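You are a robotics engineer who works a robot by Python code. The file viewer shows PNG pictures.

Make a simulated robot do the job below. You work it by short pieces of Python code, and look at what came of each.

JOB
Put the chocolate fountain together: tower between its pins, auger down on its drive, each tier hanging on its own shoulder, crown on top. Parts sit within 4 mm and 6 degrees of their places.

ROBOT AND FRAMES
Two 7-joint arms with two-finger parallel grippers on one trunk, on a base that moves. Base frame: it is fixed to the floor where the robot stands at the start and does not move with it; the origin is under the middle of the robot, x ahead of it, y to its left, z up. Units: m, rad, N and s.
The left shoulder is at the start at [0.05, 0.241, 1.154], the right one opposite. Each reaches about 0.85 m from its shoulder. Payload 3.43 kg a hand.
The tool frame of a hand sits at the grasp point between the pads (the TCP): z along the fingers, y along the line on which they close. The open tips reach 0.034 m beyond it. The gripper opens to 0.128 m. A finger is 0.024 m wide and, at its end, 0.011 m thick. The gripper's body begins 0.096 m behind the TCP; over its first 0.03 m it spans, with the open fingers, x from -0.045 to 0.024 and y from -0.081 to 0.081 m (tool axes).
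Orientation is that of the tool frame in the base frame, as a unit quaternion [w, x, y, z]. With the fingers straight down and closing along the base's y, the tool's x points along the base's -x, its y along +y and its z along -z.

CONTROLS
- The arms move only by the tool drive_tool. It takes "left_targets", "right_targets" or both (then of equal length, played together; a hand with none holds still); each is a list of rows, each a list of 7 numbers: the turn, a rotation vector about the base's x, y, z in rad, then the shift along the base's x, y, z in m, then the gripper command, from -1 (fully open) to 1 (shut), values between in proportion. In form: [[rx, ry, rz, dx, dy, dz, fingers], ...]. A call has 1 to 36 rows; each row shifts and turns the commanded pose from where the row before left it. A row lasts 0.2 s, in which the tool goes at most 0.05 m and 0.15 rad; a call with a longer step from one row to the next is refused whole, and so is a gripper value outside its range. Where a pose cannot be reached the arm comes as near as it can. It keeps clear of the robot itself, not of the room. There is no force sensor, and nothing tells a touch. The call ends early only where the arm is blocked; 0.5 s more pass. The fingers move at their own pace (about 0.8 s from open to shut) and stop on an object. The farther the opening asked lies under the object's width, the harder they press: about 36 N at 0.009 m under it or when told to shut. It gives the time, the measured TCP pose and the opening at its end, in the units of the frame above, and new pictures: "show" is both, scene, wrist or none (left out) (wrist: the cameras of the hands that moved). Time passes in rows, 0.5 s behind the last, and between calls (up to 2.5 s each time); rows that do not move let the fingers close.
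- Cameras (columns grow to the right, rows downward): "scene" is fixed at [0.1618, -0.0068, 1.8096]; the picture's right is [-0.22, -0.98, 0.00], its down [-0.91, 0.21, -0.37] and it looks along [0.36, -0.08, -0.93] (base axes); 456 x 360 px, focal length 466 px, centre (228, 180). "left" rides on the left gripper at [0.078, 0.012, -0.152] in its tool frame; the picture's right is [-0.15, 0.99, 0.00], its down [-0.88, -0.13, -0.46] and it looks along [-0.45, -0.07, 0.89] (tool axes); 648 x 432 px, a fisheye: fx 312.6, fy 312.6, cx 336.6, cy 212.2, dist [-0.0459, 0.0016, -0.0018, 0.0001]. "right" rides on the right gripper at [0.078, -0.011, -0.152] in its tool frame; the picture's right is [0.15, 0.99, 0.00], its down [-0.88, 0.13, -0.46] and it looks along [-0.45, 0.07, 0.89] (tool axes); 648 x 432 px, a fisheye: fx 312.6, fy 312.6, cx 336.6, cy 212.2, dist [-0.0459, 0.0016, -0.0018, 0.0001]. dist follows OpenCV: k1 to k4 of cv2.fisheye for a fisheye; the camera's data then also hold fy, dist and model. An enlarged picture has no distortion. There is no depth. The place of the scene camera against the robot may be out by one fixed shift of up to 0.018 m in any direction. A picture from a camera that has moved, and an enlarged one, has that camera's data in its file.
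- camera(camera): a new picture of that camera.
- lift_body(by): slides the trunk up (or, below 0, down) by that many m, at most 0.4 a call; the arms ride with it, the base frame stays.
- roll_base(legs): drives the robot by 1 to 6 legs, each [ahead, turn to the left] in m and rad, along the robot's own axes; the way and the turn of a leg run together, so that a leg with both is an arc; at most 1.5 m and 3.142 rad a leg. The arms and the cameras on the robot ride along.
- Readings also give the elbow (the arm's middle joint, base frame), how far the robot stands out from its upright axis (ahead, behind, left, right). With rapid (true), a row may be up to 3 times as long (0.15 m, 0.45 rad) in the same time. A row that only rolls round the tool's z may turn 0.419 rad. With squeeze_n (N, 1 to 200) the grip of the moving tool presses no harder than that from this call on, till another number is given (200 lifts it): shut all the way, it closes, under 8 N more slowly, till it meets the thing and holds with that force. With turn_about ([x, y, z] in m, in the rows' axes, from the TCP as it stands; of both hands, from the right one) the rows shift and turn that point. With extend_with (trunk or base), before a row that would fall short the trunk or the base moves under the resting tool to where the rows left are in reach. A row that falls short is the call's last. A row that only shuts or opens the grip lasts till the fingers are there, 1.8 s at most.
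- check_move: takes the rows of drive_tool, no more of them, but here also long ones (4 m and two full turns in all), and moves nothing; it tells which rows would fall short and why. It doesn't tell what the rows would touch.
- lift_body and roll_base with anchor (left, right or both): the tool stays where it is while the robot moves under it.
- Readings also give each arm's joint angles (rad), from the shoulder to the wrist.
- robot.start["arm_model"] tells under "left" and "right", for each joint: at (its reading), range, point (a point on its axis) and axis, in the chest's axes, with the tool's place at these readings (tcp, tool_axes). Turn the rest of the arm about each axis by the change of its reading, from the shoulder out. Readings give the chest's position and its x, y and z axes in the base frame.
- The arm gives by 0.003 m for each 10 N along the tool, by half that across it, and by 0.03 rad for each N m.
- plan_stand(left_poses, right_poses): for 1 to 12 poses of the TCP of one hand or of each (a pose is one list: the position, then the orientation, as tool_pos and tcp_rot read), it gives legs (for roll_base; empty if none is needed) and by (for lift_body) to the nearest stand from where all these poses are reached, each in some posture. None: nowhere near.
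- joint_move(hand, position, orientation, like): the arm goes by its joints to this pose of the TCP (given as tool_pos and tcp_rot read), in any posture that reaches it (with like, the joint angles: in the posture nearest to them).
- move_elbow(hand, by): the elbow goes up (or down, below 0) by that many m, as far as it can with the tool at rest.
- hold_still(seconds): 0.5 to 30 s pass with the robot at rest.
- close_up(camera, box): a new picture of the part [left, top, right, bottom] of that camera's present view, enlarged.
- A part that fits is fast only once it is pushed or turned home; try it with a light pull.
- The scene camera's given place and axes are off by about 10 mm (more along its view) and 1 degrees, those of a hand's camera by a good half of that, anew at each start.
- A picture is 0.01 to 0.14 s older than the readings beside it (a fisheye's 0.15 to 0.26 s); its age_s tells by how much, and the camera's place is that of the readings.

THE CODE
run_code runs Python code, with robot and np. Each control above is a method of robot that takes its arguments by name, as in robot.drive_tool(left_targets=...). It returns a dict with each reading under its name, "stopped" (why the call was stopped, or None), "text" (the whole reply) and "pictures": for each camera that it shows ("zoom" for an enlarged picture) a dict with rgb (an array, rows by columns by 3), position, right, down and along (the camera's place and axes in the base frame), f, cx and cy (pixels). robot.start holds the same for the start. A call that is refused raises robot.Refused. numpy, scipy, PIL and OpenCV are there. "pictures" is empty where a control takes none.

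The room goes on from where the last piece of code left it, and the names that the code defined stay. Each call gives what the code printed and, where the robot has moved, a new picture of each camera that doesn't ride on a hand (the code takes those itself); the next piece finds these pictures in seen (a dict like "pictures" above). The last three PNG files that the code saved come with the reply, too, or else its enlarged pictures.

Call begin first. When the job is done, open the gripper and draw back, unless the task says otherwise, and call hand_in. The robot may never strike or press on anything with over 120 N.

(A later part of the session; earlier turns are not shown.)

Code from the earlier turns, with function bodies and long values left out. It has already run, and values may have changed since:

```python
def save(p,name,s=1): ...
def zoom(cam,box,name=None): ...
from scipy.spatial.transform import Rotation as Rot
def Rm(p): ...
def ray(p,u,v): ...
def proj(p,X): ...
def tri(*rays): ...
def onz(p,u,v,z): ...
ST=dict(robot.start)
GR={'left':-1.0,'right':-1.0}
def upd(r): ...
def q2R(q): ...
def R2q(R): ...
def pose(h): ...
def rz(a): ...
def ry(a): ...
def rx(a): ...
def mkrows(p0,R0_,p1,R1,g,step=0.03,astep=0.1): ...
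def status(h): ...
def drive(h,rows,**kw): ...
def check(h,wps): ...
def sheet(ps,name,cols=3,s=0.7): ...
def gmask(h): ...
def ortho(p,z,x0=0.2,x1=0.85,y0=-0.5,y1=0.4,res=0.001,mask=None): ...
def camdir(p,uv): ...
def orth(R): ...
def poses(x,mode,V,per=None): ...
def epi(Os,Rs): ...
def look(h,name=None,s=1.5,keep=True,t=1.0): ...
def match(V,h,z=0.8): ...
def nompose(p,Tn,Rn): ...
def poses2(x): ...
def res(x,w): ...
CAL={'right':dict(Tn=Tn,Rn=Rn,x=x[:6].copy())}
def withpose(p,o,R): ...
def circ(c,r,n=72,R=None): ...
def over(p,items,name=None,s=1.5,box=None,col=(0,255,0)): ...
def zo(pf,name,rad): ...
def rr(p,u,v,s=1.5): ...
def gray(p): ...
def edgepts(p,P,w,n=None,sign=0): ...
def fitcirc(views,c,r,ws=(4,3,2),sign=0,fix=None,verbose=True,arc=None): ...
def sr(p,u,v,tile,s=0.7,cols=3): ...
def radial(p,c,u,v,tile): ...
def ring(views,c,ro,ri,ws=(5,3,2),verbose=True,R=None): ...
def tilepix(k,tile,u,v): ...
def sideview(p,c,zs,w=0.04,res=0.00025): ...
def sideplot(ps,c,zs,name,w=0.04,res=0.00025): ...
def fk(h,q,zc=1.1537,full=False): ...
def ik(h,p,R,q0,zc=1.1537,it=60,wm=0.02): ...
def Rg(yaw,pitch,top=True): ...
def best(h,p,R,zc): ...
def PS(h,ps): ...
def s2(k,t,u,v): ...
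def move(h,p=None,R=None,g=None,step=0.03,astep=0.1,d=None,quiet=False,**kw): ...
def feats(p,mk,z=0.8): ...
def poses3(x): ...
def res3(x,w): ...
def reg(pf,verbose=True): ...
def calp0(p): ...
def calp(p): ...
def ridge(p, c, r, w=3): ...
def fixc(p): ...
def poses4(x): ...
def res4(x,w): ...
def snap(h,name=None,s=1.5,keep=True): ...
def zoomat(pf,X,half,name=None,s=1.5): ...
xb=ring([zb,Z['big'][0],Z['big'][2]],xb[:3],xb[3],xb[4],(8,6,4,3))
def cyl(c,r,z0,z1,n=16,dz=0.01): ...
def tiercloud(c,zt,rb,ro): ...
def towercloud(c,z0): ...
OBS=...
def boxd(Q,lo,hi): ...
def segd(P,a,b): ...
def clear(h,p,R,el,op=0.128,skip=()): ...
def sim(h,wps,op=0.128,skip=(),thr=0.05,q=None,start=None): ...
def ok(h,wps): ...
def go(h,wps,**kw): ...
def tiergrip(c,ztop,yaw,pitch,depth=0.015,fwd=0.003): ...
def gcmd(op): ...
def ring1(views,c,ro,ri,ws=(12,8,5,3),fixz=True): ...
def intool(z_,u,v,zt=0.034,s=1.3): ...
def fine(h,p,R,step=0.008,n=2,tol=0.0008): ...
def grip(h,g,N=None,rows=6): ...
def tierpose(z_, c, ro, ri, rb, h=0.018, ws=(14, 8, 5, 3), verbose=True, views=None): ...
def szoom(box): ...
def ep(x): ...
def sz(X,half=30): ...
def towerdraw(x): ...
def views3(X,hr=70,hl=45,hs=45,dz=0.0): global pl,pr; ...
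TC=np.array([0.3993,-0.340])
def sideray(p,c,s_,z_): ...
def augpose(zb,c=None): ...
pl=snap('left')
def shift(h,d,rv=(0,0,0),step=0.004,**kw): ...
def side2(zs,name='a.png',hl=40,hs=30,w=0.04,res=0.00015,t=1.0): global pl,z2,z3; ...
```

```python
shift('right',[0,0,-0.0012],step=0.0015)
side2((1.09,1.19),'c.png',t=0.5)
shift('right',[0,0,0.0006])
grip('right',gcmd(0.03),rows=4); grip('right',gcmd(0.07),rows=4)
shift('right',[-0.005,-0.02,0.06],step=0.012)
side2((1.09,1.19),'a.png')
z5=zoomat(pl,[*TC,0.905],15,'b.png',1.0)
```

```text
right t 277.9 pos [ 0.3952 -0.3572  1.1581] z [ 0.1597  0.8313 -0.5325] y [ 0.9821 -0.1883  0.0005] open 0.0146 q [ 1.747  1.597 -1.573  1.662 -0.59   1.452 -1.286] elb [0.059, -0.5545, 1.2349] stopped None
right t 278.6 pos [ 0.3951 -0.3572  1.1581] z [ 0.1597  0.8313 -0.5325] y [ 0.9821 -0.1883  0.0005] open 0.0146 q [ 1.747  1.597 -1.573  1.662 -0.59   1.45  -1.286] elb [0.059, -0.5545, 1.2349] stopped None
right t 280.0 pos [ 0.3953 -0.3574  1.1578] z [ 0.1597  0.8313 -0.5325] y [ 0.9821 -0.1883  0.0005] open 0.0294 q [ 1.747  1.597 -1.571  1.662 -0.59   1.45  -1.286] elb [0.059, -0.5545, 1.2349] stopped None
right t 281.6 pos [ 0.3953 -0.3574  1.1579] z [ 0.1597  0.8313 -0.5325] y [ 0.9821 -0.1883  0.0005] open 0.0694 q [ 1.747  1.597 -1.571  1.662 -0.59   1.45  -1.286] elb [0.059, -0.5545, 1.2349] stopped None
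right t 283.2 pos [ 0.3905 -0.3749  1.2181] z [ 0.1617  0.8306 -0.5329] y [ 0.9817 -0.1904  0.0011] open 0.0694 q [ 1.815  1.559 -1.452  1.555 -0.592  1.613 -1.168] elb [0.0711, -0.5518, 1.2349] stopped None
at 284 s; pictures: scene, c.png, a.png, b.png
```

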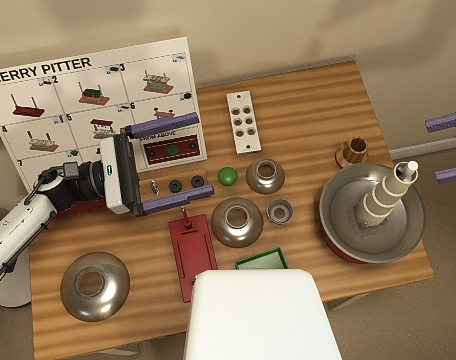

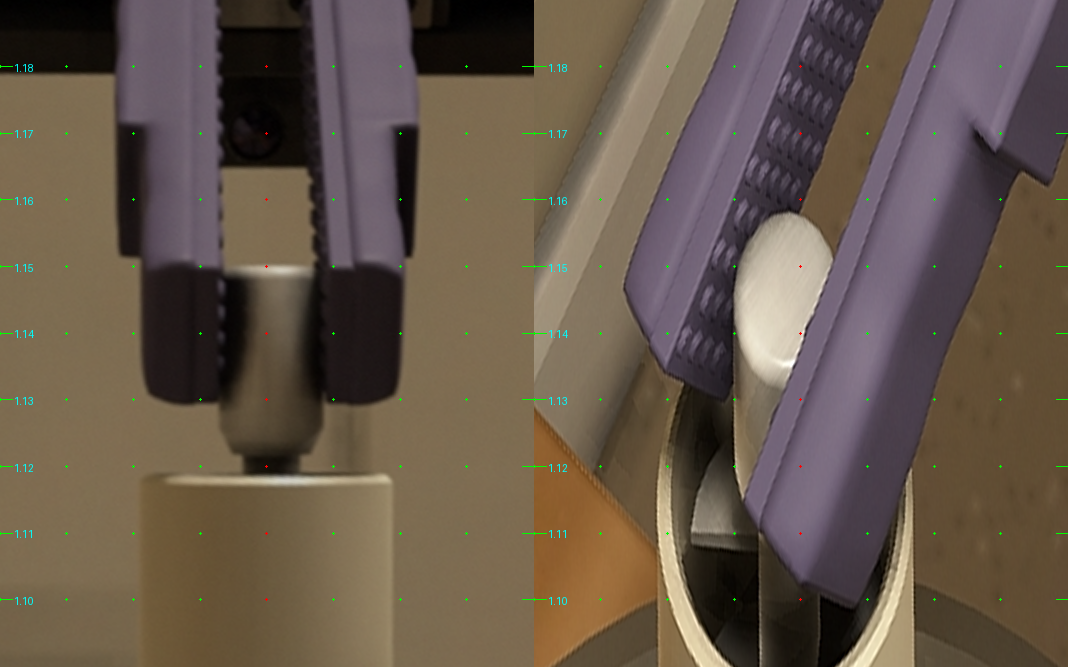

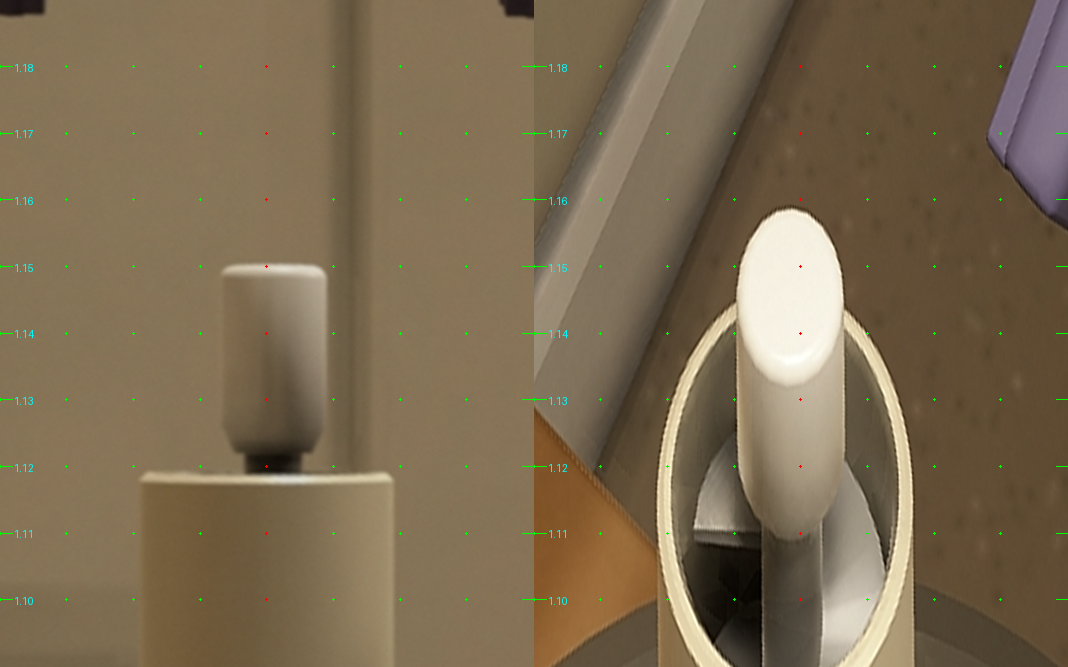

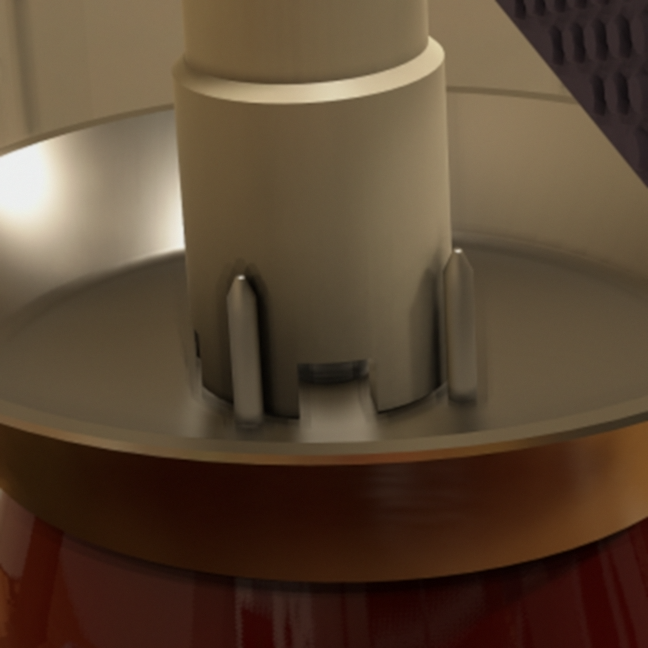

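```python
OBS['tower']=np.concatenate([towercloud(TC,0.896),cyl(TC,0.008,1.12,1.151)])
WL=[([0.52,0.05,1.14],Rg(-90,75)),([0.50,0.28,1.20],Rg(-85,60)),([0.42,0.46,1.22],Rg(-80,52))]
sim('left',WL,thr=0.08); go('left',WL)
pb,Rb=tiergrip(xb,0.843,80,47); print(pb)
W=[([0.39,-0.37,1.27],Rg(75,50)),([0.42,-0.10,1.25],Rg(70,47)),([0.42,0.12,1.15],Rg(70,47)),(pb+[0.005,-0.01,0.14],Rb),(pb+[0,0,0.05],Rb),(pb,Rb)]
sim('right',W,0.08,thr=0.09,skip=('table',)); print(ok('right',W))
```

```text
-> [0.52 0.05 1.14] ikerr 0.000 q [ 1.7  0.8 -1.8  1.5 -0.1  0.9 -1.6] el [0.28 0.45 1.25] {}
 -> [0.5  0.28 1.2 ] ikerr 0.000 q [ 2.   1.1 -2.   1.3 -0.4  1.4 -1.4] el [0.18 0.51 1.29] {}
 -> [0.42 0.46 1.22] ikerr 0.000 q [ 2.2  1.4 -2.   1.1 -0.6  1.9 -1.4] el [0.12 0.54 1.28] {}
left t 289.4 pos [0.4178 0.4582 1.2228] z [ 0.1401 -0.7766 -0.6142] y [-0.984  -0.1782  0.0009] open 0.1279 q [ 2.238  1.368 -1.929  1.107 -0.637  1.85  -1.375] elb [0.1157, 0.5421, 1.2723] stopped None
[0.3872 0.2282 0.8592]
 -> [ 0.39 -0.37  1.27] ikerr 0.000 q [ 1.9  1.5 -1.3  1.5 -0.7  1.7 -0.9] el [ 0.1  -0.55  1.25] {'tower': (0.071, 'fing')}
 -> [ 0.42 -0.1   1.25] ikerr 0.000 q [ 2.   1.  -1.4  2.  -1.   1.1 -0.2] el [ 0.21 -0.5   1.3 ] {}
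 -> [0.42 0.12 1.15] ikerr 0.000 q [ 1.9  0.4 -1.7  1.9 -1.6  0.7  0.5] el [ 0.33 -0.34  1.33] {}
 -> [0.3922 0.2182 0.9992] ikerr 0.000 q [ 1.6  0.1 -1.8  1.7 -1.9  0.5  0.5] el [ 0.36 -0.24  1.24] {'tower': (0.064, 'elb')}
 -> [0.3872 0.2282 0.9092] ikerr 0.000 q [ 1.4  0.  -1.9  1.6 -2.1  0.4  0.5] el [ 0.36 -0.22  1.18] {'post1': (0.058, 'back'), 'post2': (0.065, 'back'), 'tower': (0.05, 'elb'), 'big': (0.036, 'fing')}
 -> [0.3872 0.2282 0.8592] ikerr 0.000 q [ 1.3 -0.  -2.   1.5 -2.2  0.4  0.5] el [ 0.35 -0.22  1.14] {'post1': (0.018, 'wrist'), 'post2': (0.048, 'back'), 'tower': (0.047, 'elb'), 'big': (0.009, 'fing')}
True
at 289 s; pictures: scene
```

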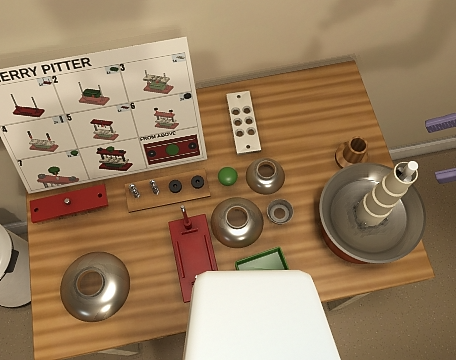

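```python
for yaw,pitch in ((80,42),(90,42),(95,45),(100,45)):
    pb,Rb=tiergrip(xb,0.843,yaw,pitch); q,e,m,el=ik('right',pb,Rb,[1.3,0,-2,1.5,-2.2,0.4,0.5],1.22,30)
    print(yaw,pitch,round(e,4),q.round(2),el,{k:(round(float(v[0]),3),v[1]) for k,v in clear('right',pb,Rb,el,0.08,('table','big')).items() if v[0]<0.07})
def now(h,skip=('table',),thr=0.08):
    p,R=pose(h); c=clear(h,p,R,np.array(ST[h+'_elbow']),ST[h+'_opening'],skip); print('  now',p,'el',ST[h+'_elbow'],{k:(round(float(v[0]),3),v[1]) for k,v in c.items() if v[0]<thr}); return c
def gosafe(h,wps,seg=0.06,minc=0.03,step=0.02,astep=0.08,watch=('tower',)):
    assert ok(h,wps)
    for p,R in wps:
        p0,R0_=pose(h); p=np.array(p,float); rv=Rot.from_matrix(R@R0_.T).as_rotvec(); n=max(1,int(np.ceil(max(np.linalg.norm(p-p0)/seg,np.linalg.norm(rv)/0.3))))
        for t in np.linspace(0,1,n+1)[1:]:
            r=move(h,p0+t*(p-p0),Rot.from_rotvec(rv*t).as_matrix()@R0_,quiet=True,step=step,astep=astep); assert not r['stopped'] and not r.get('short')
            pp,RR=pose(h); c=clear(h,pp,RR,np.array(ST[h+'_elbow']),ST[h+'_opening'],[k for k in OBS if k not in watch])
            if any(v[0]<minc and v[1] in('elb','fore','upper','wrist') for v in c.values()): print('TOO NEAR',c); status(h); raise RuntimeError('near')
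        now(h)
    status(h)
pb,Rb=tiergrip(xb,0.843,92,44)
GR['right']=gcmd(0.085)
go('right',[([0.39,-0.37,1.27],Rg(75,50)),([0.42,-0.10,1.25],Rg(75,47))]); now('right')
gosafe('right',[([0.42,0.12,1.17],Rg(80,45)),(pb+[0.005,0,0.22],Rb),(pb+[0,0,0.10],Rb)])
```

```text
80 42 0.0 [ 1.22 -0.02 -1.79  1.47 -2.09  0.62  0.28] [ 0.3389 -0.2149  1.1108] {'post1': (0.04, 'wrist'), 'post2': (0.054, 'back'), 'tower': (0.05, 'elb')}
90 42 0.0 [ 1.29 -0.04 -1.84  1.36 -1.68  0.54 -0.17] [ 0.3449 -0.209   1.1303] {'post1': (0.039, 'back'), 'post2': (0.04, 'back'), 'tower': (0.053, 'elb')}
95 45 0.0 [ 1.26 -0.02 -1.82  1.31 -1.47  0.53 -0.48] [ 0.3423 -0.2155  1.1204] {'post1': (0.024, 'back'), 'post2': (0.033, 'back'), 'tower': (0.048, 'elb')}
100 45 0.0 [ 1.23 -0.03 -1.76  1.24 -1.35  0.62 -0.71] [ 0.3389 -0.2108  1.1121] {'post1': (0.029, 'back'), 'post2': (0.037, 'wrist'), 'tower': (0.054, 'elb')}
right t 292.8 pos [ 0.419  -0.0998  1.2488] z [ 0.1927  0.7081 -0.6793] y [ 0.9662 -0.2578  0.0053] open 0.0856 q [ 1.939  1.026 -1.403  1.967 -0.967  1.134 -0.293] elb [0.2133, -0.4984, 1.2994] stopped None
  now [ 0.419  -0.0998  1.2488] el [0.2133, -0.4984, 1.2994] {}
  now [0.4206 0.1191 1.17  ] el [0.3321, -0.338, 1.3175] {}
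  now [0.3945 0.2298 1.08  ] el [0.358, -0.228, 1.2629] {}
  now [0.3916 0.2296 0.9598] el [0.3612, -0.2262, 1.2046] {'tower': (0.054, 'elb')}
right t 302.6 pos [0.3916 0.2296 0.9598] z [-0.0175  0.6992 -0.7147] y [0.9995 0.0323 0.007 ] open 0.0856 q [ 1.539  0.009 -1.829  1.522 -1.489  0.541 -0.152] elb [0.3612, -0.2262, 1.2046] stopped None
at 303 s; pictures: scene
```

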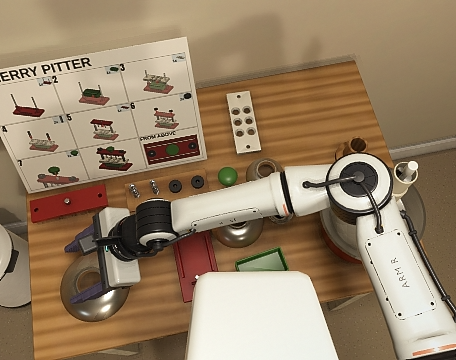

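```python
pb,Rb=tiergrip(xb,0.843,90,43)
gosafe('right',[(pb+[0,0,0.045],Rb)],seg=0.03,step=0.012)
pr=look('right','a.png'); reg(pr); z1=zoomat(pr,[xb[0],xb[1],0.843],65)
xb2=ring1([z1],[xb[0],xb[1],0.843],xb[3],xb[4],(20,12,8,5,3)); over(z1,[circ(xb[:3],xb[3]),circ(xb[:3],xb[4])],'b.png',s=1.2)
pl=snap('left','c.png')
```

```text
now [0.3917 0.23   0.9073] el [0.3532, -0.2119, 1.1785] {'post1': (0.066, 'back'), 'post2': (0.066, 'back'), 'tower': (0.061, 'elb'), 'big': (0.034, 'fing')}
right t 304.6 pos [0.3917 0.23   0.9073] z [-0.0005  0.682  -0.7313] y [1.     0.0013 0.0005] open 0.0856 q [ 1.454 -0.037 -1.901  1.442 -1.56   0.487 -0.122] elb [0.3532, -0.2119, 1.1785] stopped None
reg n 52 rot [ 0.06 -0.03  0.01] mm [0.2 0.7 0.3] med 0.6 0.35
ring1 [0.3911 0.2465 0.843  0.0279 0.0256] med 0.25 222
at 306 s; pictures: scene, a.png, b.png, c.png
```

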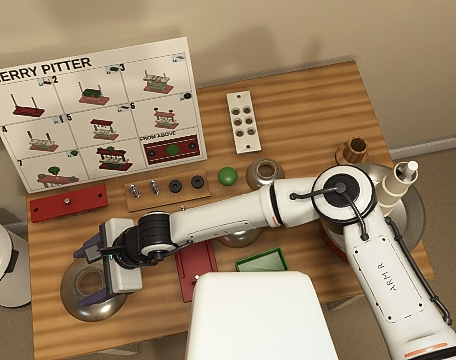

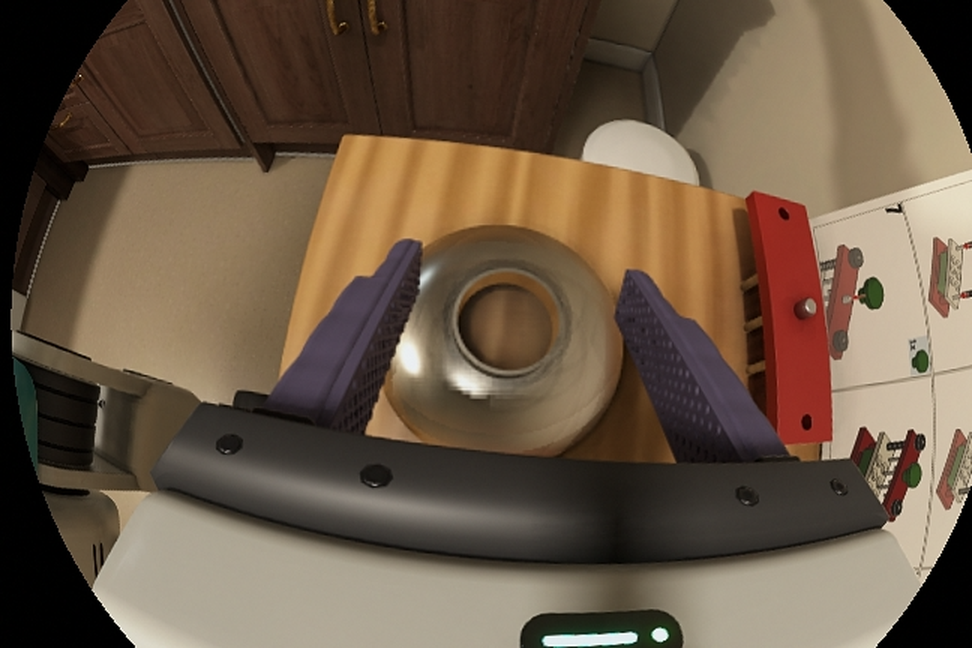

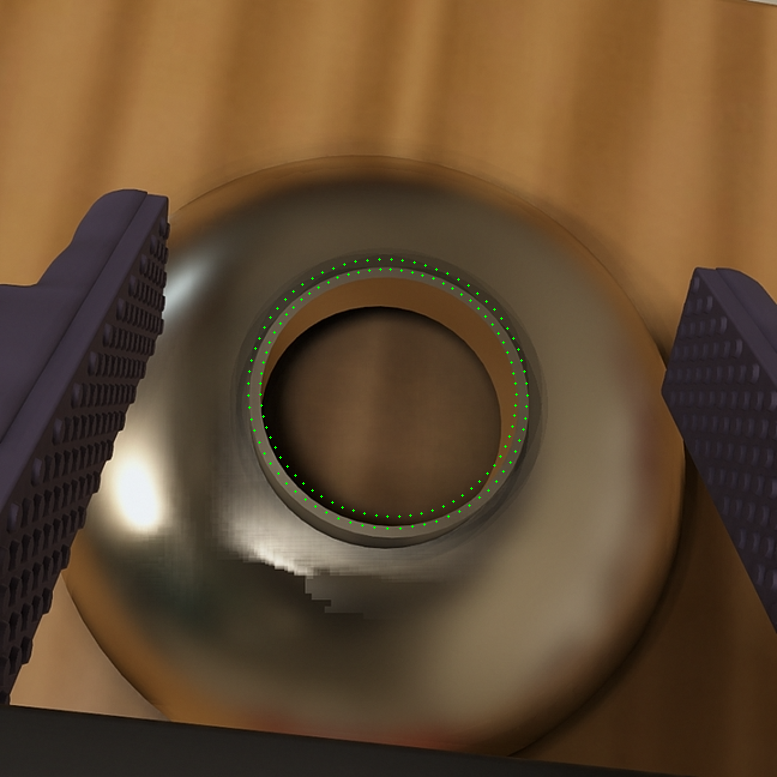

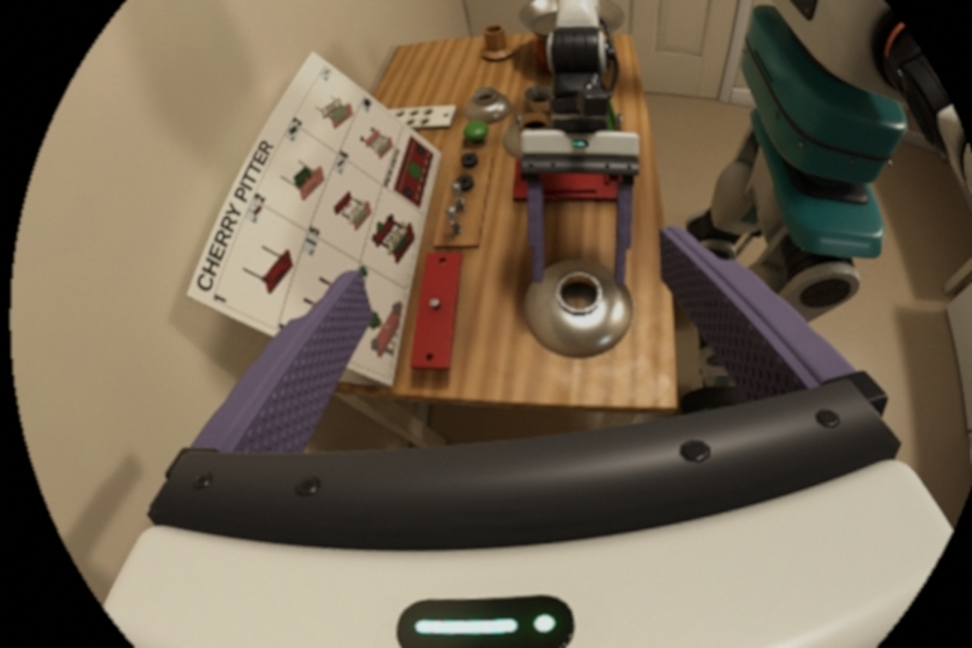

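```python
xb[:2]=[0.391,0.247]; pb,Rb=tiergrip(xb,0.8425,90,43)
gosafe('right',[(pb+[0,0,0.015],Rb)],seg=0.04,step=0.01); fine('right',pb,Rb,n=1); now('right')
grip('right',1.0,30,rows=7)
pr=look('right'); z1=zoomat(pr,[xb[0],xb[1],0.843],75); x_,m_=tierpose(z1,[*xb[:2],0.842],xb[3],xb[4],0.075); over(z1,m_,'a.png',s=1.2)
shift('right',[0,0,0.04],step=0.008)
pr=look('right'); z1=zoomat(pr,[xb[0],xb[1],0.883],75); x_,m_=tierpose(z1,[*xb[:2],0.882],xb[3],xb[4],0.075); over(z1,m_,'b.png',s=1.2)
def inhand(z_,x_):
    c=CAL['right']; Rc=c['Rn']@Rot.from_rotvec(c['x'][:3]).as_matrix(); oc=c['Tn']+c['Rn']@c['x'][3:]
    Rw=Rc@Rm(z_).T; return oc+Rw@(x_[:3]-z_['position']), Rw@Rot.from_rotvec([x_[3],x_[4],0]).as_matrix()[:,2]
HT,HA=inhand(z1,x_); print(HT,HA); now('right')
```

```text
now [0.39   0.2289 0.8728] el [0.3518, -0.2076, 1.161] {'post1': (0.042, 'back'), 'post2': (0.043, 'back'), 'tower': (0.058, 'elb'), 'big': (0.014, 'fing')}
right t 306.6 pos [0.39   0.2289 0.8728] z [ 0.0047  0.6816 -0.7317] y [ 1.     -0.0063  0.0006] open 0.0856 q [ 1.393 -0.049 -1.939  1.4   -1.602  0.442 -0.127] elb [0.3518, -0.2076, 1.161] stopped None
right t 308.3 pos [0.3903 0.231  0.8607] z [-0.001   0.6816 -0.7317] y [1.     0.0026 0.001 ] open 0.0856 q [ 1.36  -0.059 -1.944  1.367 -1.59   0.436 -0.173] elb [0.3471, -0.2049, 1.1514] stopped None
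  now [0.3903 0.231  0.8607] el [0.3471, -0.2049, 1.1514] {'post1': (0.036, 'back'), 'post2': (0.038, 'back'), 'tower': (0.06, 'elb'), 'big': (0.01, 'fing')}
right t 311.1 pos [0.3906 0.2309 0.8607] z [ 0.0013  0.6826 -0.7308] y [ 1.     -0.0005  0.0013] open 0.055 q [ 1.36  -0.059 -1.944  1.367 -1.592  0.436 -0.171] elb [0.3471, -0.2049, 1.1514] stopped None
tier [0.3914 0.247  0.8417] tilt deg [ 0.9973 -0.2097] med 0.32 [[116, 118, 61]]
right t 313.5 pos [0.3908 0.2299 0.9017] z [ 0.0008  0.6803 -0.7329] y [1.     0.0008 0.0018] open 0.055 q [ 1.442 -0.037 -1.904  1.442 -1.581  0.485 -0.115] elb [0.3539, -0.2094, 1.1746] stopped None
tier [0.3902 0.2469 0.8812] tilt deg [ 0.9072 -0.1583] med 0.35 [[116, 116, 61]]
[-0.0004  0.0001  0.0255] [ 0.6676 -0.0029 -0.7445]
  now [0.3907 0.2301 0.9016] el [0.3539, -0.2094, 1.1746] {'post1': (0.062, 'back'), 'post2': (0.063, 'back'), 'tower': (0.061, 'elb'), 'big': (0.026, 'fing')}
at 314 s; pictures: scene, a.png, b.png
```

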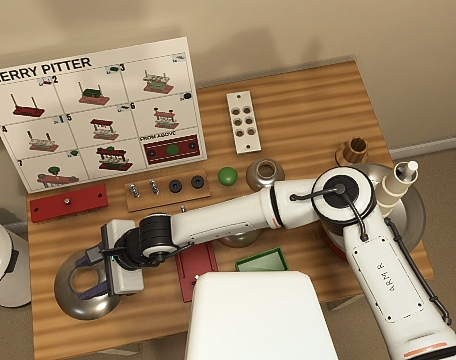

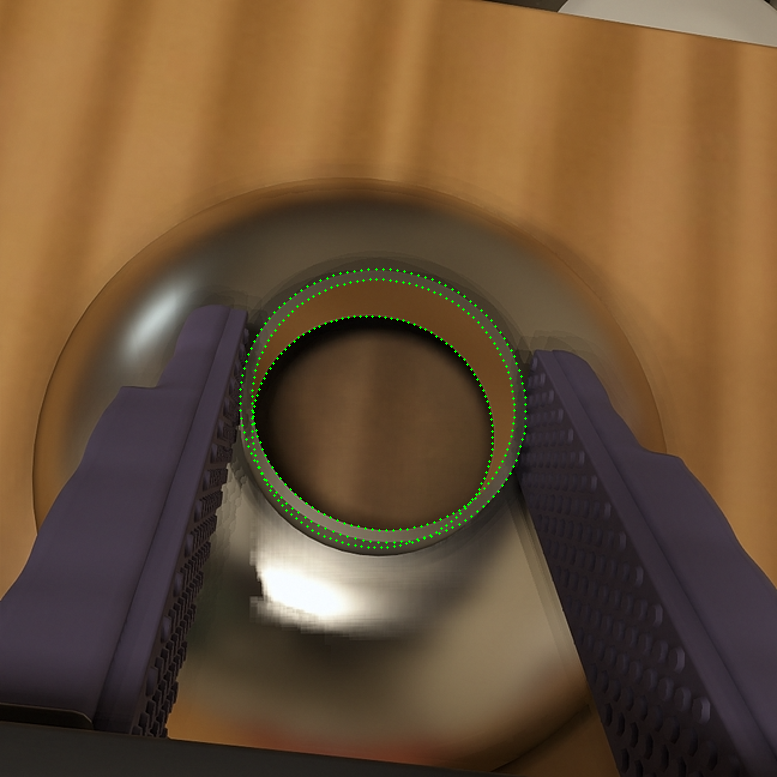

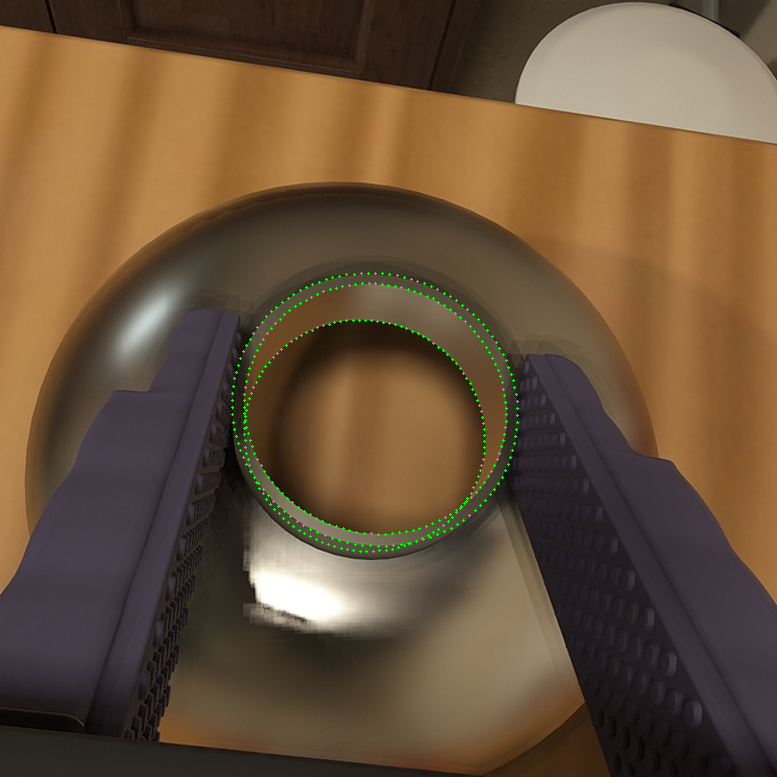

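```python
Rp=Rg(65,43)
def tcp_for(ztop,R,c=None): return np.array([*(TC if c is None else c),ztop])-R@HT
del OBS['big']
W=[(pb+[0,0,0.12],Rb),(pb+[0.005,0,0.25],Rb),([0.42,0.12,1.21],Rg(80,43)),([0.42,-0.10,1.26],Rg(70,43)),(tcp_for(1.235,Rp),Rp),(tcp_for(0.985,Rp),Rp)]
sim('right',W,0.056,thr=0.07,skip=('table',)); print(ok('right',W))
gosafe('right',W[:3],seg=0.08); go('right',W[3:5],step=0.02)
WL=[([0.50,0.28,1.20],Rg(-85,60)),([0.52,0.05,1.14],Rg(-90,75)),([0.52,0.0,1.08],Rg(-90,92))]
go('left',WL)
go('right',[(tcp_for(1.185,Rp),Rp)],step=0.01)
pr=look('right'); reg(pr); z1=zoomat(pr,[*TC,1.16],70); x_,m_=tierpose(z1,[*TC,1.185],xb[3],xb[4],0.075,h=0.0173); over(z1,m_+[circ([*TC,1.119],0.019)],'b.png',s=1.2); print(inhand(z1,x_))
side2((1.08,1.24),'a.png',hl=55,hs=45,w=0.09,res=0.00025,t=0.5)
```

```text
-> [0.391  0.2289 0.9799] ikerr 0.000 q [ 1.6  0.  -1.8  1.5 -1.5  0.6 -0.1] el [ 0.36 -0.22  1.22] {'tower': (0.06, 'elb')}
 -> [0.396  0.2289 1.1099] ikerr 0.000 q [ 1.8  0.  -1.6  1.5 -1.3  0.8 -0.1] el [ 0.35 -0.23  1.28] {'tower': (0.07, 'elb')}
 -> [0.42 0.12 1.21] ikerr 0.000 q [ 2.   0.3 -1.5  1.7 -1.2  1.   0. ] el [ 0.33 -0.33  1.33] {}
 -> [ 0.42 -0.1   1.26] ikerr 0.000 q [ 2.   1.  -1.4  1.9 -1.   1.2 -0.1] el [ 0.22 -0.48  1.31] {}
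 -> [ 0.392  -0.3554  1.2539] ikerr 0.000 q [ 2.   1.5 -1.3  1.7 -0.9  1.6 -0.7] el [ 0.09 -0.55  1.24] {}
 -> [ 0.392  -0.3554  1.0039] ikerr 0.000 q [ 1.6  1.7 -1.8  1.9 -1.   1.  -1.1] el [ 0.03 -0.55  1.22] {'tower': (0.003, 'fing')}
True
  now [0.3915 0.2287 0.9788] el [0.3601, -0.2243, 1.2213] {'tower': (0.064, 'elb')}
  now [0.3949 0.2293 1.1091] el [0.3544, -0.2301, 1.2832] {}
  now [0.4198 0.1182 1.209 ] el [0.3272, -0.3305, 1.3361] {}
right t 320.3 pos [0.4198 0.1182 1.209 ] z [ 0.118   0.6727 -0.7305] y [ 0.985  -0.1727  0.    ] open 0.055 q [ 1.948  0.354 -1.51   1.73  -1.199  0.946  0.017] elb [0.3272, -0.3305, 1.3361] stopped None
right t 326.2 pos [ 0.3927 -0.3546  1.2527] z [ 0.2859  0.6136 -0.736 ] y [ 0.905  -0.4254 -0.0031] open 0.055 q [ 1.937  1.489 -1.285  1.721 -0.885  1.649 -0.648] elb [0.0871, -0.5475, 1.243] stopped None
left t 331.0 pos [0.5211 0.0012 1.0792] z [-0.0001 -0.9994  0.036 ] y [-1.     -0.0001 -0.008 ] open 0.1279 q [ 1.271  0.668 -1.593  1.381  0.07   0.869 -1.939] elb [0.2962, 0.4176, 1.1515] stopped None
right t 332.4 pos [ 0.3905 -0.3565  1.2035] z [ 0.2906  0.614  -0.7339] y [ 0.9062 -0.4229  0.005 ] open 0.055 q [ 1.899  1.583 -1.393  1.82  -0.897  1.524 -0.738] elb [0.0653, -0.5532, 1.2326] stopped None
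reg n 453 rot [ 0.06 -0.06 -0.08] mm [0.5 0.1 0.3] med 0.61 0.22
tier [ 0.3992 -0.3413  1.1848] tilt deg [ 0.0803 -0.3843] med 0.25 [[115, 116, 57]]
(array([-0.0003,  0.    ,  0.0251]), array([ 0.6772, -0.0011, -0.7358]))
at 334 s; pictures: scene, b.png, a.png
```

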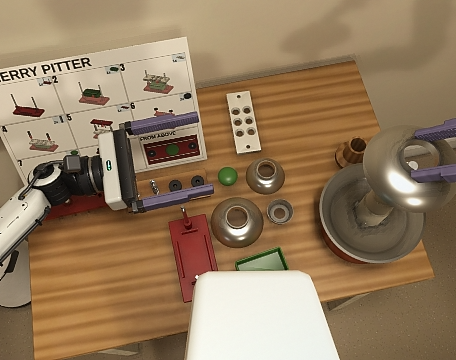

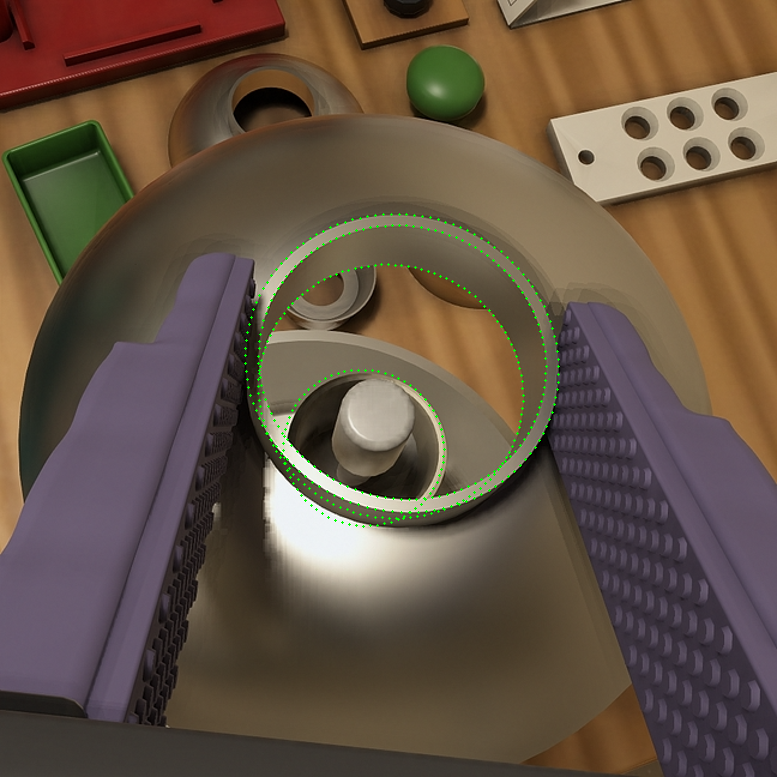

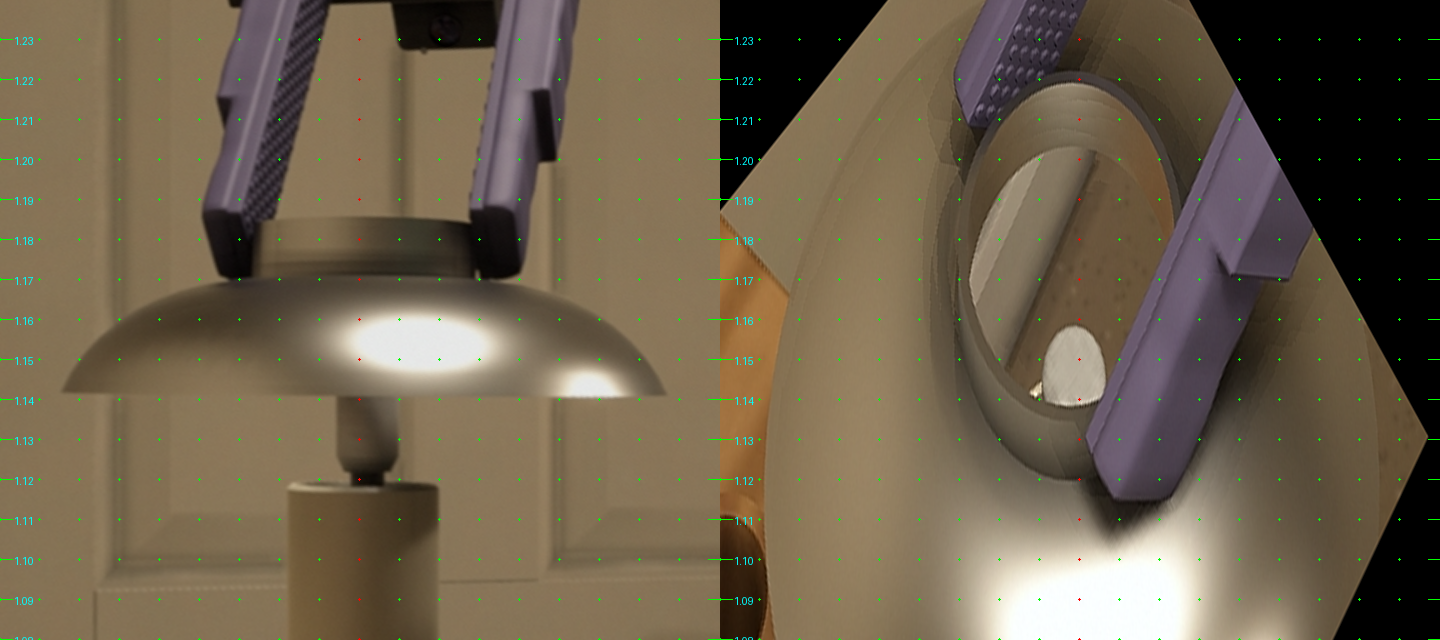

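```python
def level(rv):
    p_,R_=pose('right'); drive('right',[[*map(float,np.radians(rv)),0,0,0,GR['right']]],turn_about=[float(a) for a in R_@HT])
level([0,0.4,0])
shift('right',[0,0.0005,-0.04],step=0.008); shift('right',[0,0,-0.033],step=0.006)
def relmeas(ztop,ro,ri,name='b.png',half=60):
    global pr,z1
    pr=look('right'); reg(pr,False); z1=zoomat(pr,[*TC,ztop+0.005],half)
    x_,m_=tierpose(z1,[*TC,ztop],ro,ri,0.075,h=0.0173); tt=ridge(z1,[*TC,1.119],0.0174,14); print('tower top',tt)
    over(z1,m_[:2]+[circ(tt[0],0.0174)],name,s=1.3); print('tier - tower',(x_[:2]-tt[0][:2])*1000,'mm'); return x_,tt[0]
x_,tt=relmeas(1.112,xb[3],xb[4])
side2((1.04,1.16),'a.png',hl=55,hs=45,w=0.09,res=0.00025,t=0.5)
```

```text
right t 335.8 pos [ 0.3915 -0.3551  1.1635] z [ 0.286   0.6162 -0.7338] y [ 0.9055 -0.4243 -0.0033] open 0.055 q [ 1.826  1.635 -1.44   1.876 -0.911  1.433 -0.805] elb [0.0516, -0.5532, 1.2265] stopped None
right t 337.4 pos [ 0.3894 -0.3552  1.1303] z [ 0.2835  0.6169 -0.7342] y [ 0.9059 -0.4234 -0.0059] open 0.055 q [ 1.765  1.672 -1.487  1.909 -0.925  1.351 -0.871] elb [0.04, -0.5507, 1.2237] stopped None
tier [ 0.3981 -0.3407  1.1122] tilt deg [0.0563 0.3485] med 0.3 [[109, 104, 35]]
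tower top (array([ 0.3998, -0.3405,  1.119 ]), np.float64(0.12060046913764046), np.int64(45))
tier - tower [-1.6586 -0.2118] mm
at 339 s; pictures: scene, b.png, a.png
```

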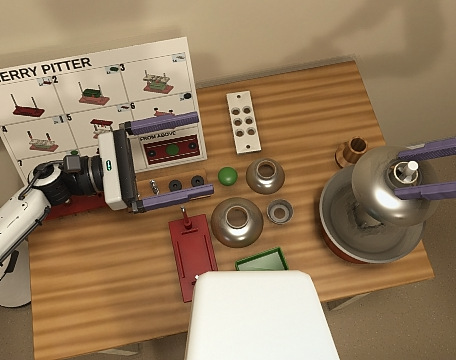

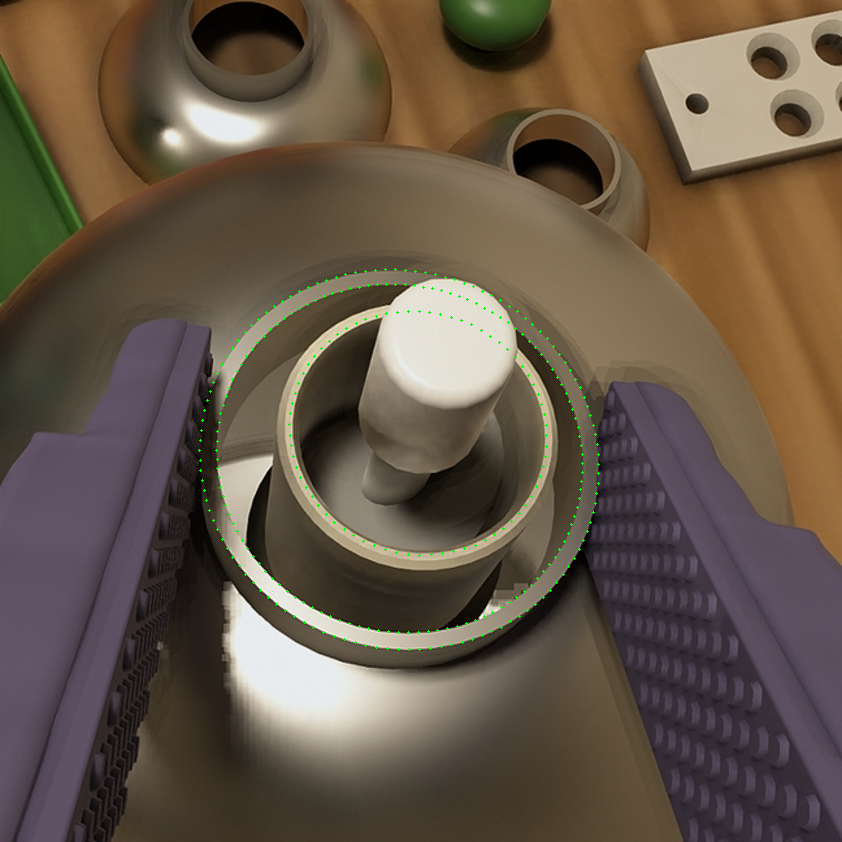

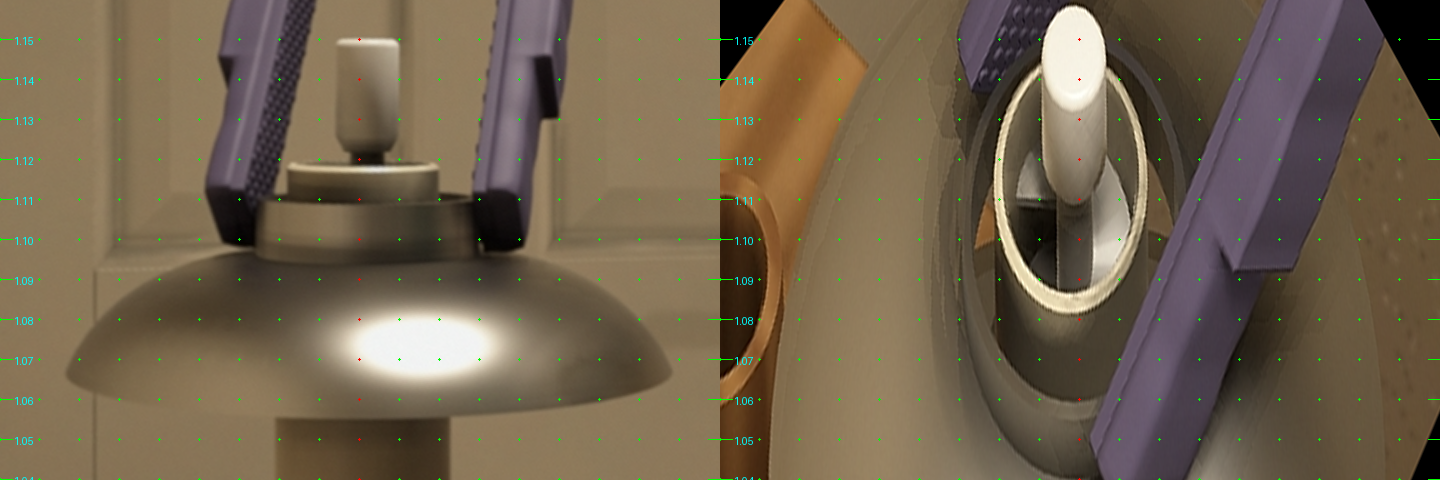

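```python
shift('right',[0.0014,0.0,0]); shift('right',[0,0,-0.07],step=0.006)
side2((0.96,1.10),'a.png',hl=45,hs=40,w=0.085,res=0.00025)
pr=snap('right'); reg(pr,False); z1=zoomat(pr,[*TC,1.07],70); x_,m_=tierpose(z1,[*TC,1.042],xb[3],xb[4],0.075,h=0.0173); tt=ridge(z1,[*TC,1.119],0.0174,14); print(tt); over(z1,m_[:2]+[circ(tt[0],0.0174)],'b.png',s=1.3)
```

```text
right t 339.6 pos [ 0.3914 -0.3543  1.1304] z [ 0.286   0.6162 -0.7338] y [ 0.9055 -0.4243 -0.0033] open 0.055 q [ 1.763  1.669 -1.487  1.906 -0.927  1.349 -0.871] elb [0.0371, -0.5524, 1.2247] stopped None
right t 342.4 pos [ 0.3931 -0.3546  1.0606] z [ 0.286   0.6162 -0.7338] y [ 0.9055 -0.4243 -0.0033] open 0.055 q [ 1.653  1.703 -1.6    1.943 -0.951  1.178 -1.   ] elb [0.0322, -0.5509, 1.2153] stopped None
tier [ 0.3998 -0.34    1.0422] tilt deg [ 0.9753 -0.1141] med 0.33 [[74, 79, 18]]
(array([ 0.4009, -0.3408,  1.119 ]), np.float64(0.4597272557582354), np.int64(45))
at 343 s; pictures: scene, a.png, b.png
```

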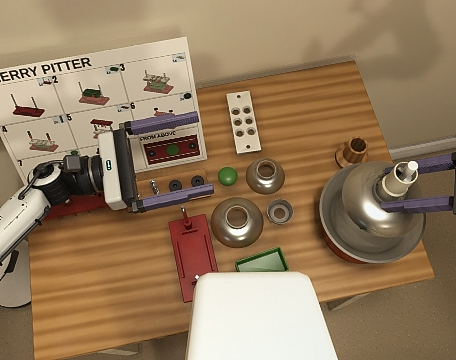

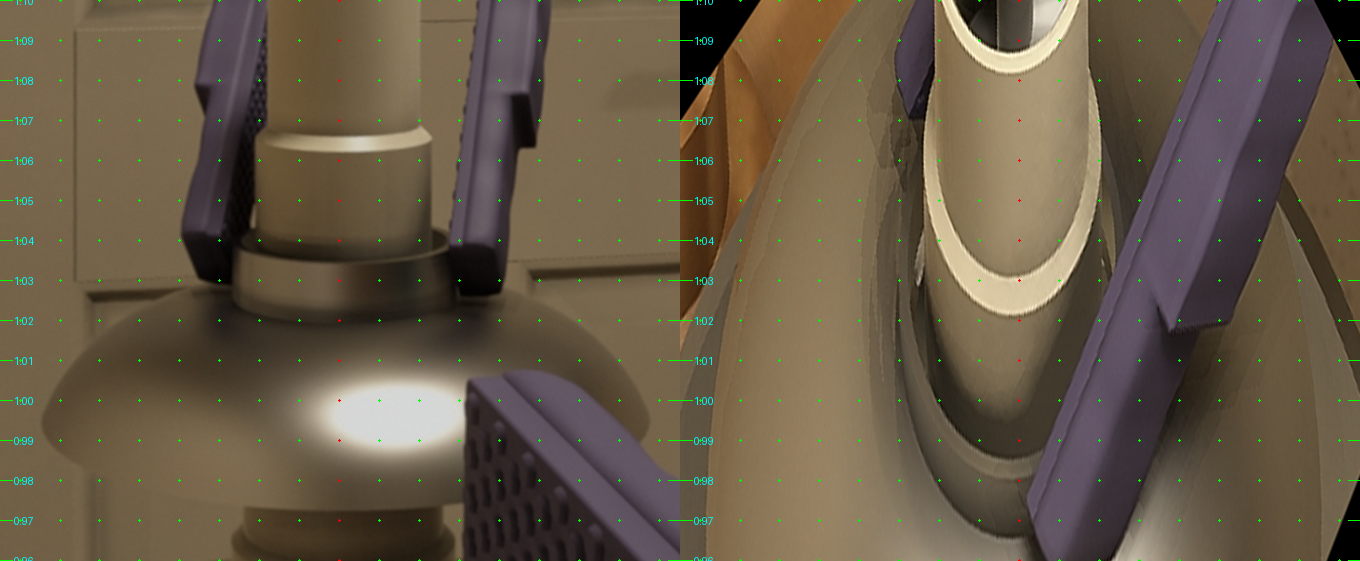

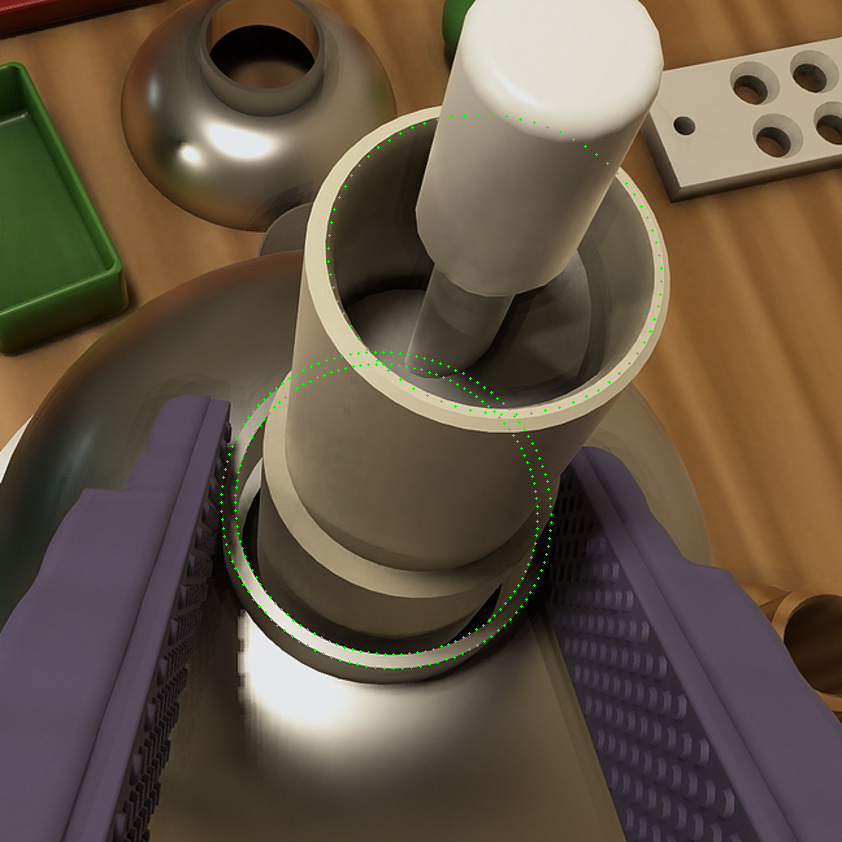

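```python
shift('right',[0.0004,-0.0005,0]); shift('right',[0,0,-0.022],step=0.003)
def inhand_check(ztop,ro,ri,name='b.png',half=70):
    global pr,z1
    pr=snap('right',keep=False); p_,R_=pose('right'); c=p_+R_@HT; z1=zoomat(pr,c,half); x_,m_=tierpose(z1,c,ro,ri,0.075,h=0.0173,ws=(8,5,3)); print(inhand(z1,x_),'was',HT,HA); over(z1,m_[:2],name,s=1.0)
side2((0.96,1.13),'a.png',hl=50,hs=45,w=0.085,res=0.00025); inhand_check(1.02,xb[3],xb[4])
```

```text
right t 343.9 pos [ 0.3926 -0.3555  1.0612] z [ 0.2835  0.6169 -0.7342] y [ 0.9059 -0.4234 -0.0059] open 0.055 q [ 1.655  1.7   -1.599  1.936 -0.949  1.182 -1.004] elb [0.0301, -0.5473, 1.2185] stopped None
right t 345.9 pos [ 0.3923 -0.3555  1.0385] z [ 0.2835  0.6169 -0.7342] y [ 0.9059 -0.4234 -0.0059] open 0.055 q [ 1.614  1.702 -1.635  1.937 -0.953  1.122 -1.051] elb [0.03, -0.5504, 1.217] stopped None
tier [ 0.4001 -0.3394  1.0134] tilt deg [3.2557 5.4873] med 0.52 [[59, 69, 7]]
(array([-0.0031, -0.0002,  0.0299]), array([ 0.6667,  0.1048, -0.7379])) was [-0.0004  0.0001  0.0255] [ 0.6676 -0.0029 -0.7445]
at 347 s; pictures: scene, a.png, b.png
```

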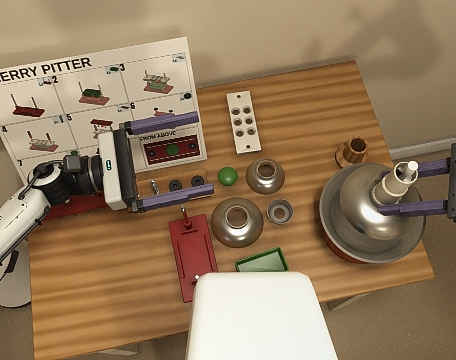

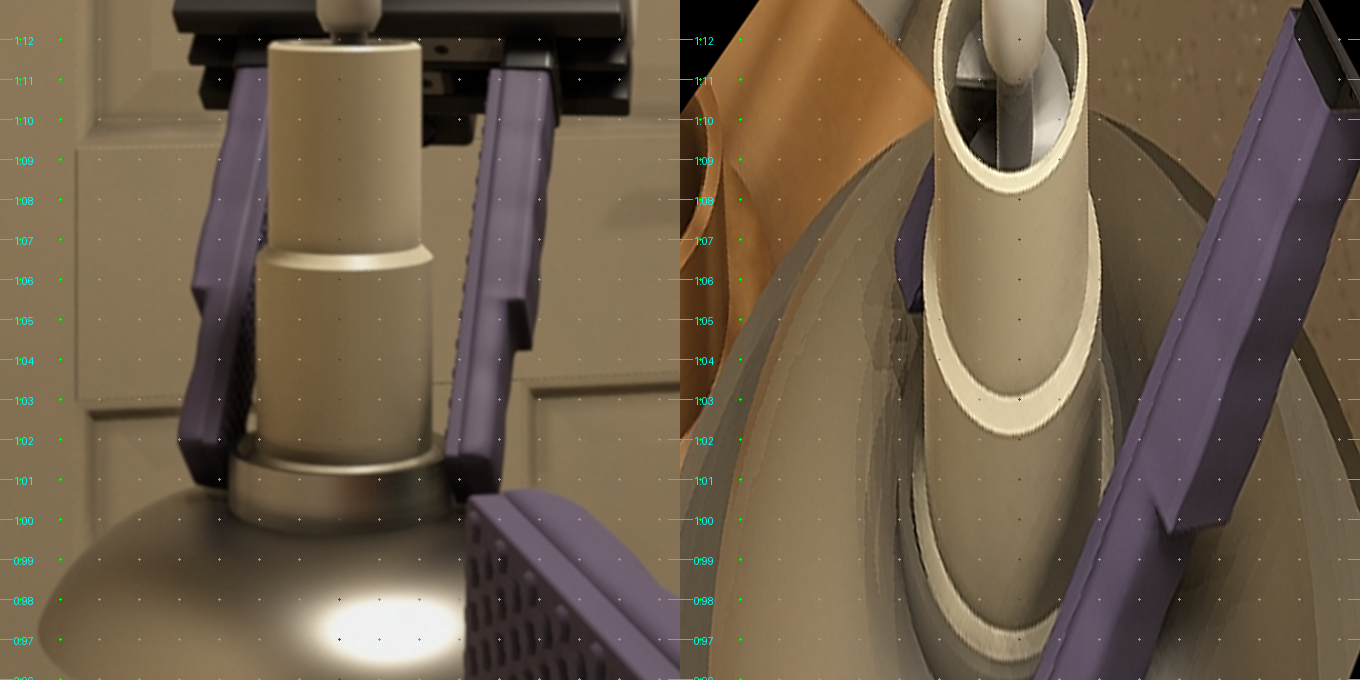

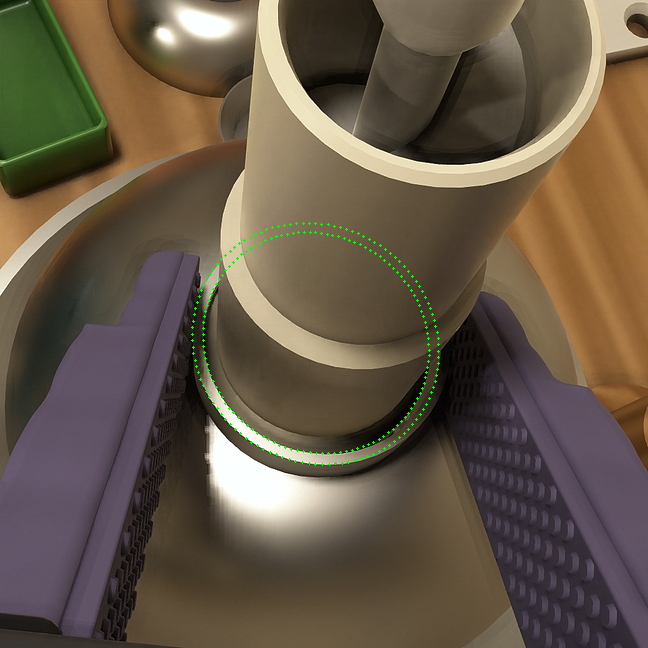

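```python
shift('right',[0,0,-0.030],step=0.004)
side2((0.95,1.13),'a.png',hl=50,hs=45,w=0.085,res=0.00025)
shift('right',[0,0,-0.004],step=0.0015)
side2((0.95,1.13),'b.png',hl=50,hs=45,w=0.085,res=0.00025); now('right')
```

```text
right t 348.9 pos [ 0.3937 -0.3554  1.0078] z [ 0.286   0.6162 -0.7338] y [ 0.9055 -0.4243 -0.0033] open 0.055 q [ 1.56   1.693 -1.688  1.929 -0.951  1.038 -1.117] elb [0.0312, -0.5504, 1.2165] stopped None
right t 350.7 pos [ 0.3928 -0.3556  1.0057] z [ 0.2827  0.6174 -0.7341] y [ 0.907  -0.4211 -0.0049] open 0.055 q [ 1.555  1.689 -1.691  1.927 -0.949  1.033 -1.122] elb [0.032, -0.5508, 1.2181] stopped None
  now [ 0.3926 -0.3555  1.0054] el [0.032, -0.5508, 1.2181] {'pan': (0.076, 'fing'), 'tower': (0.002, 'fing')}
at 352 s; pictures: scene, a.png, b.png
```

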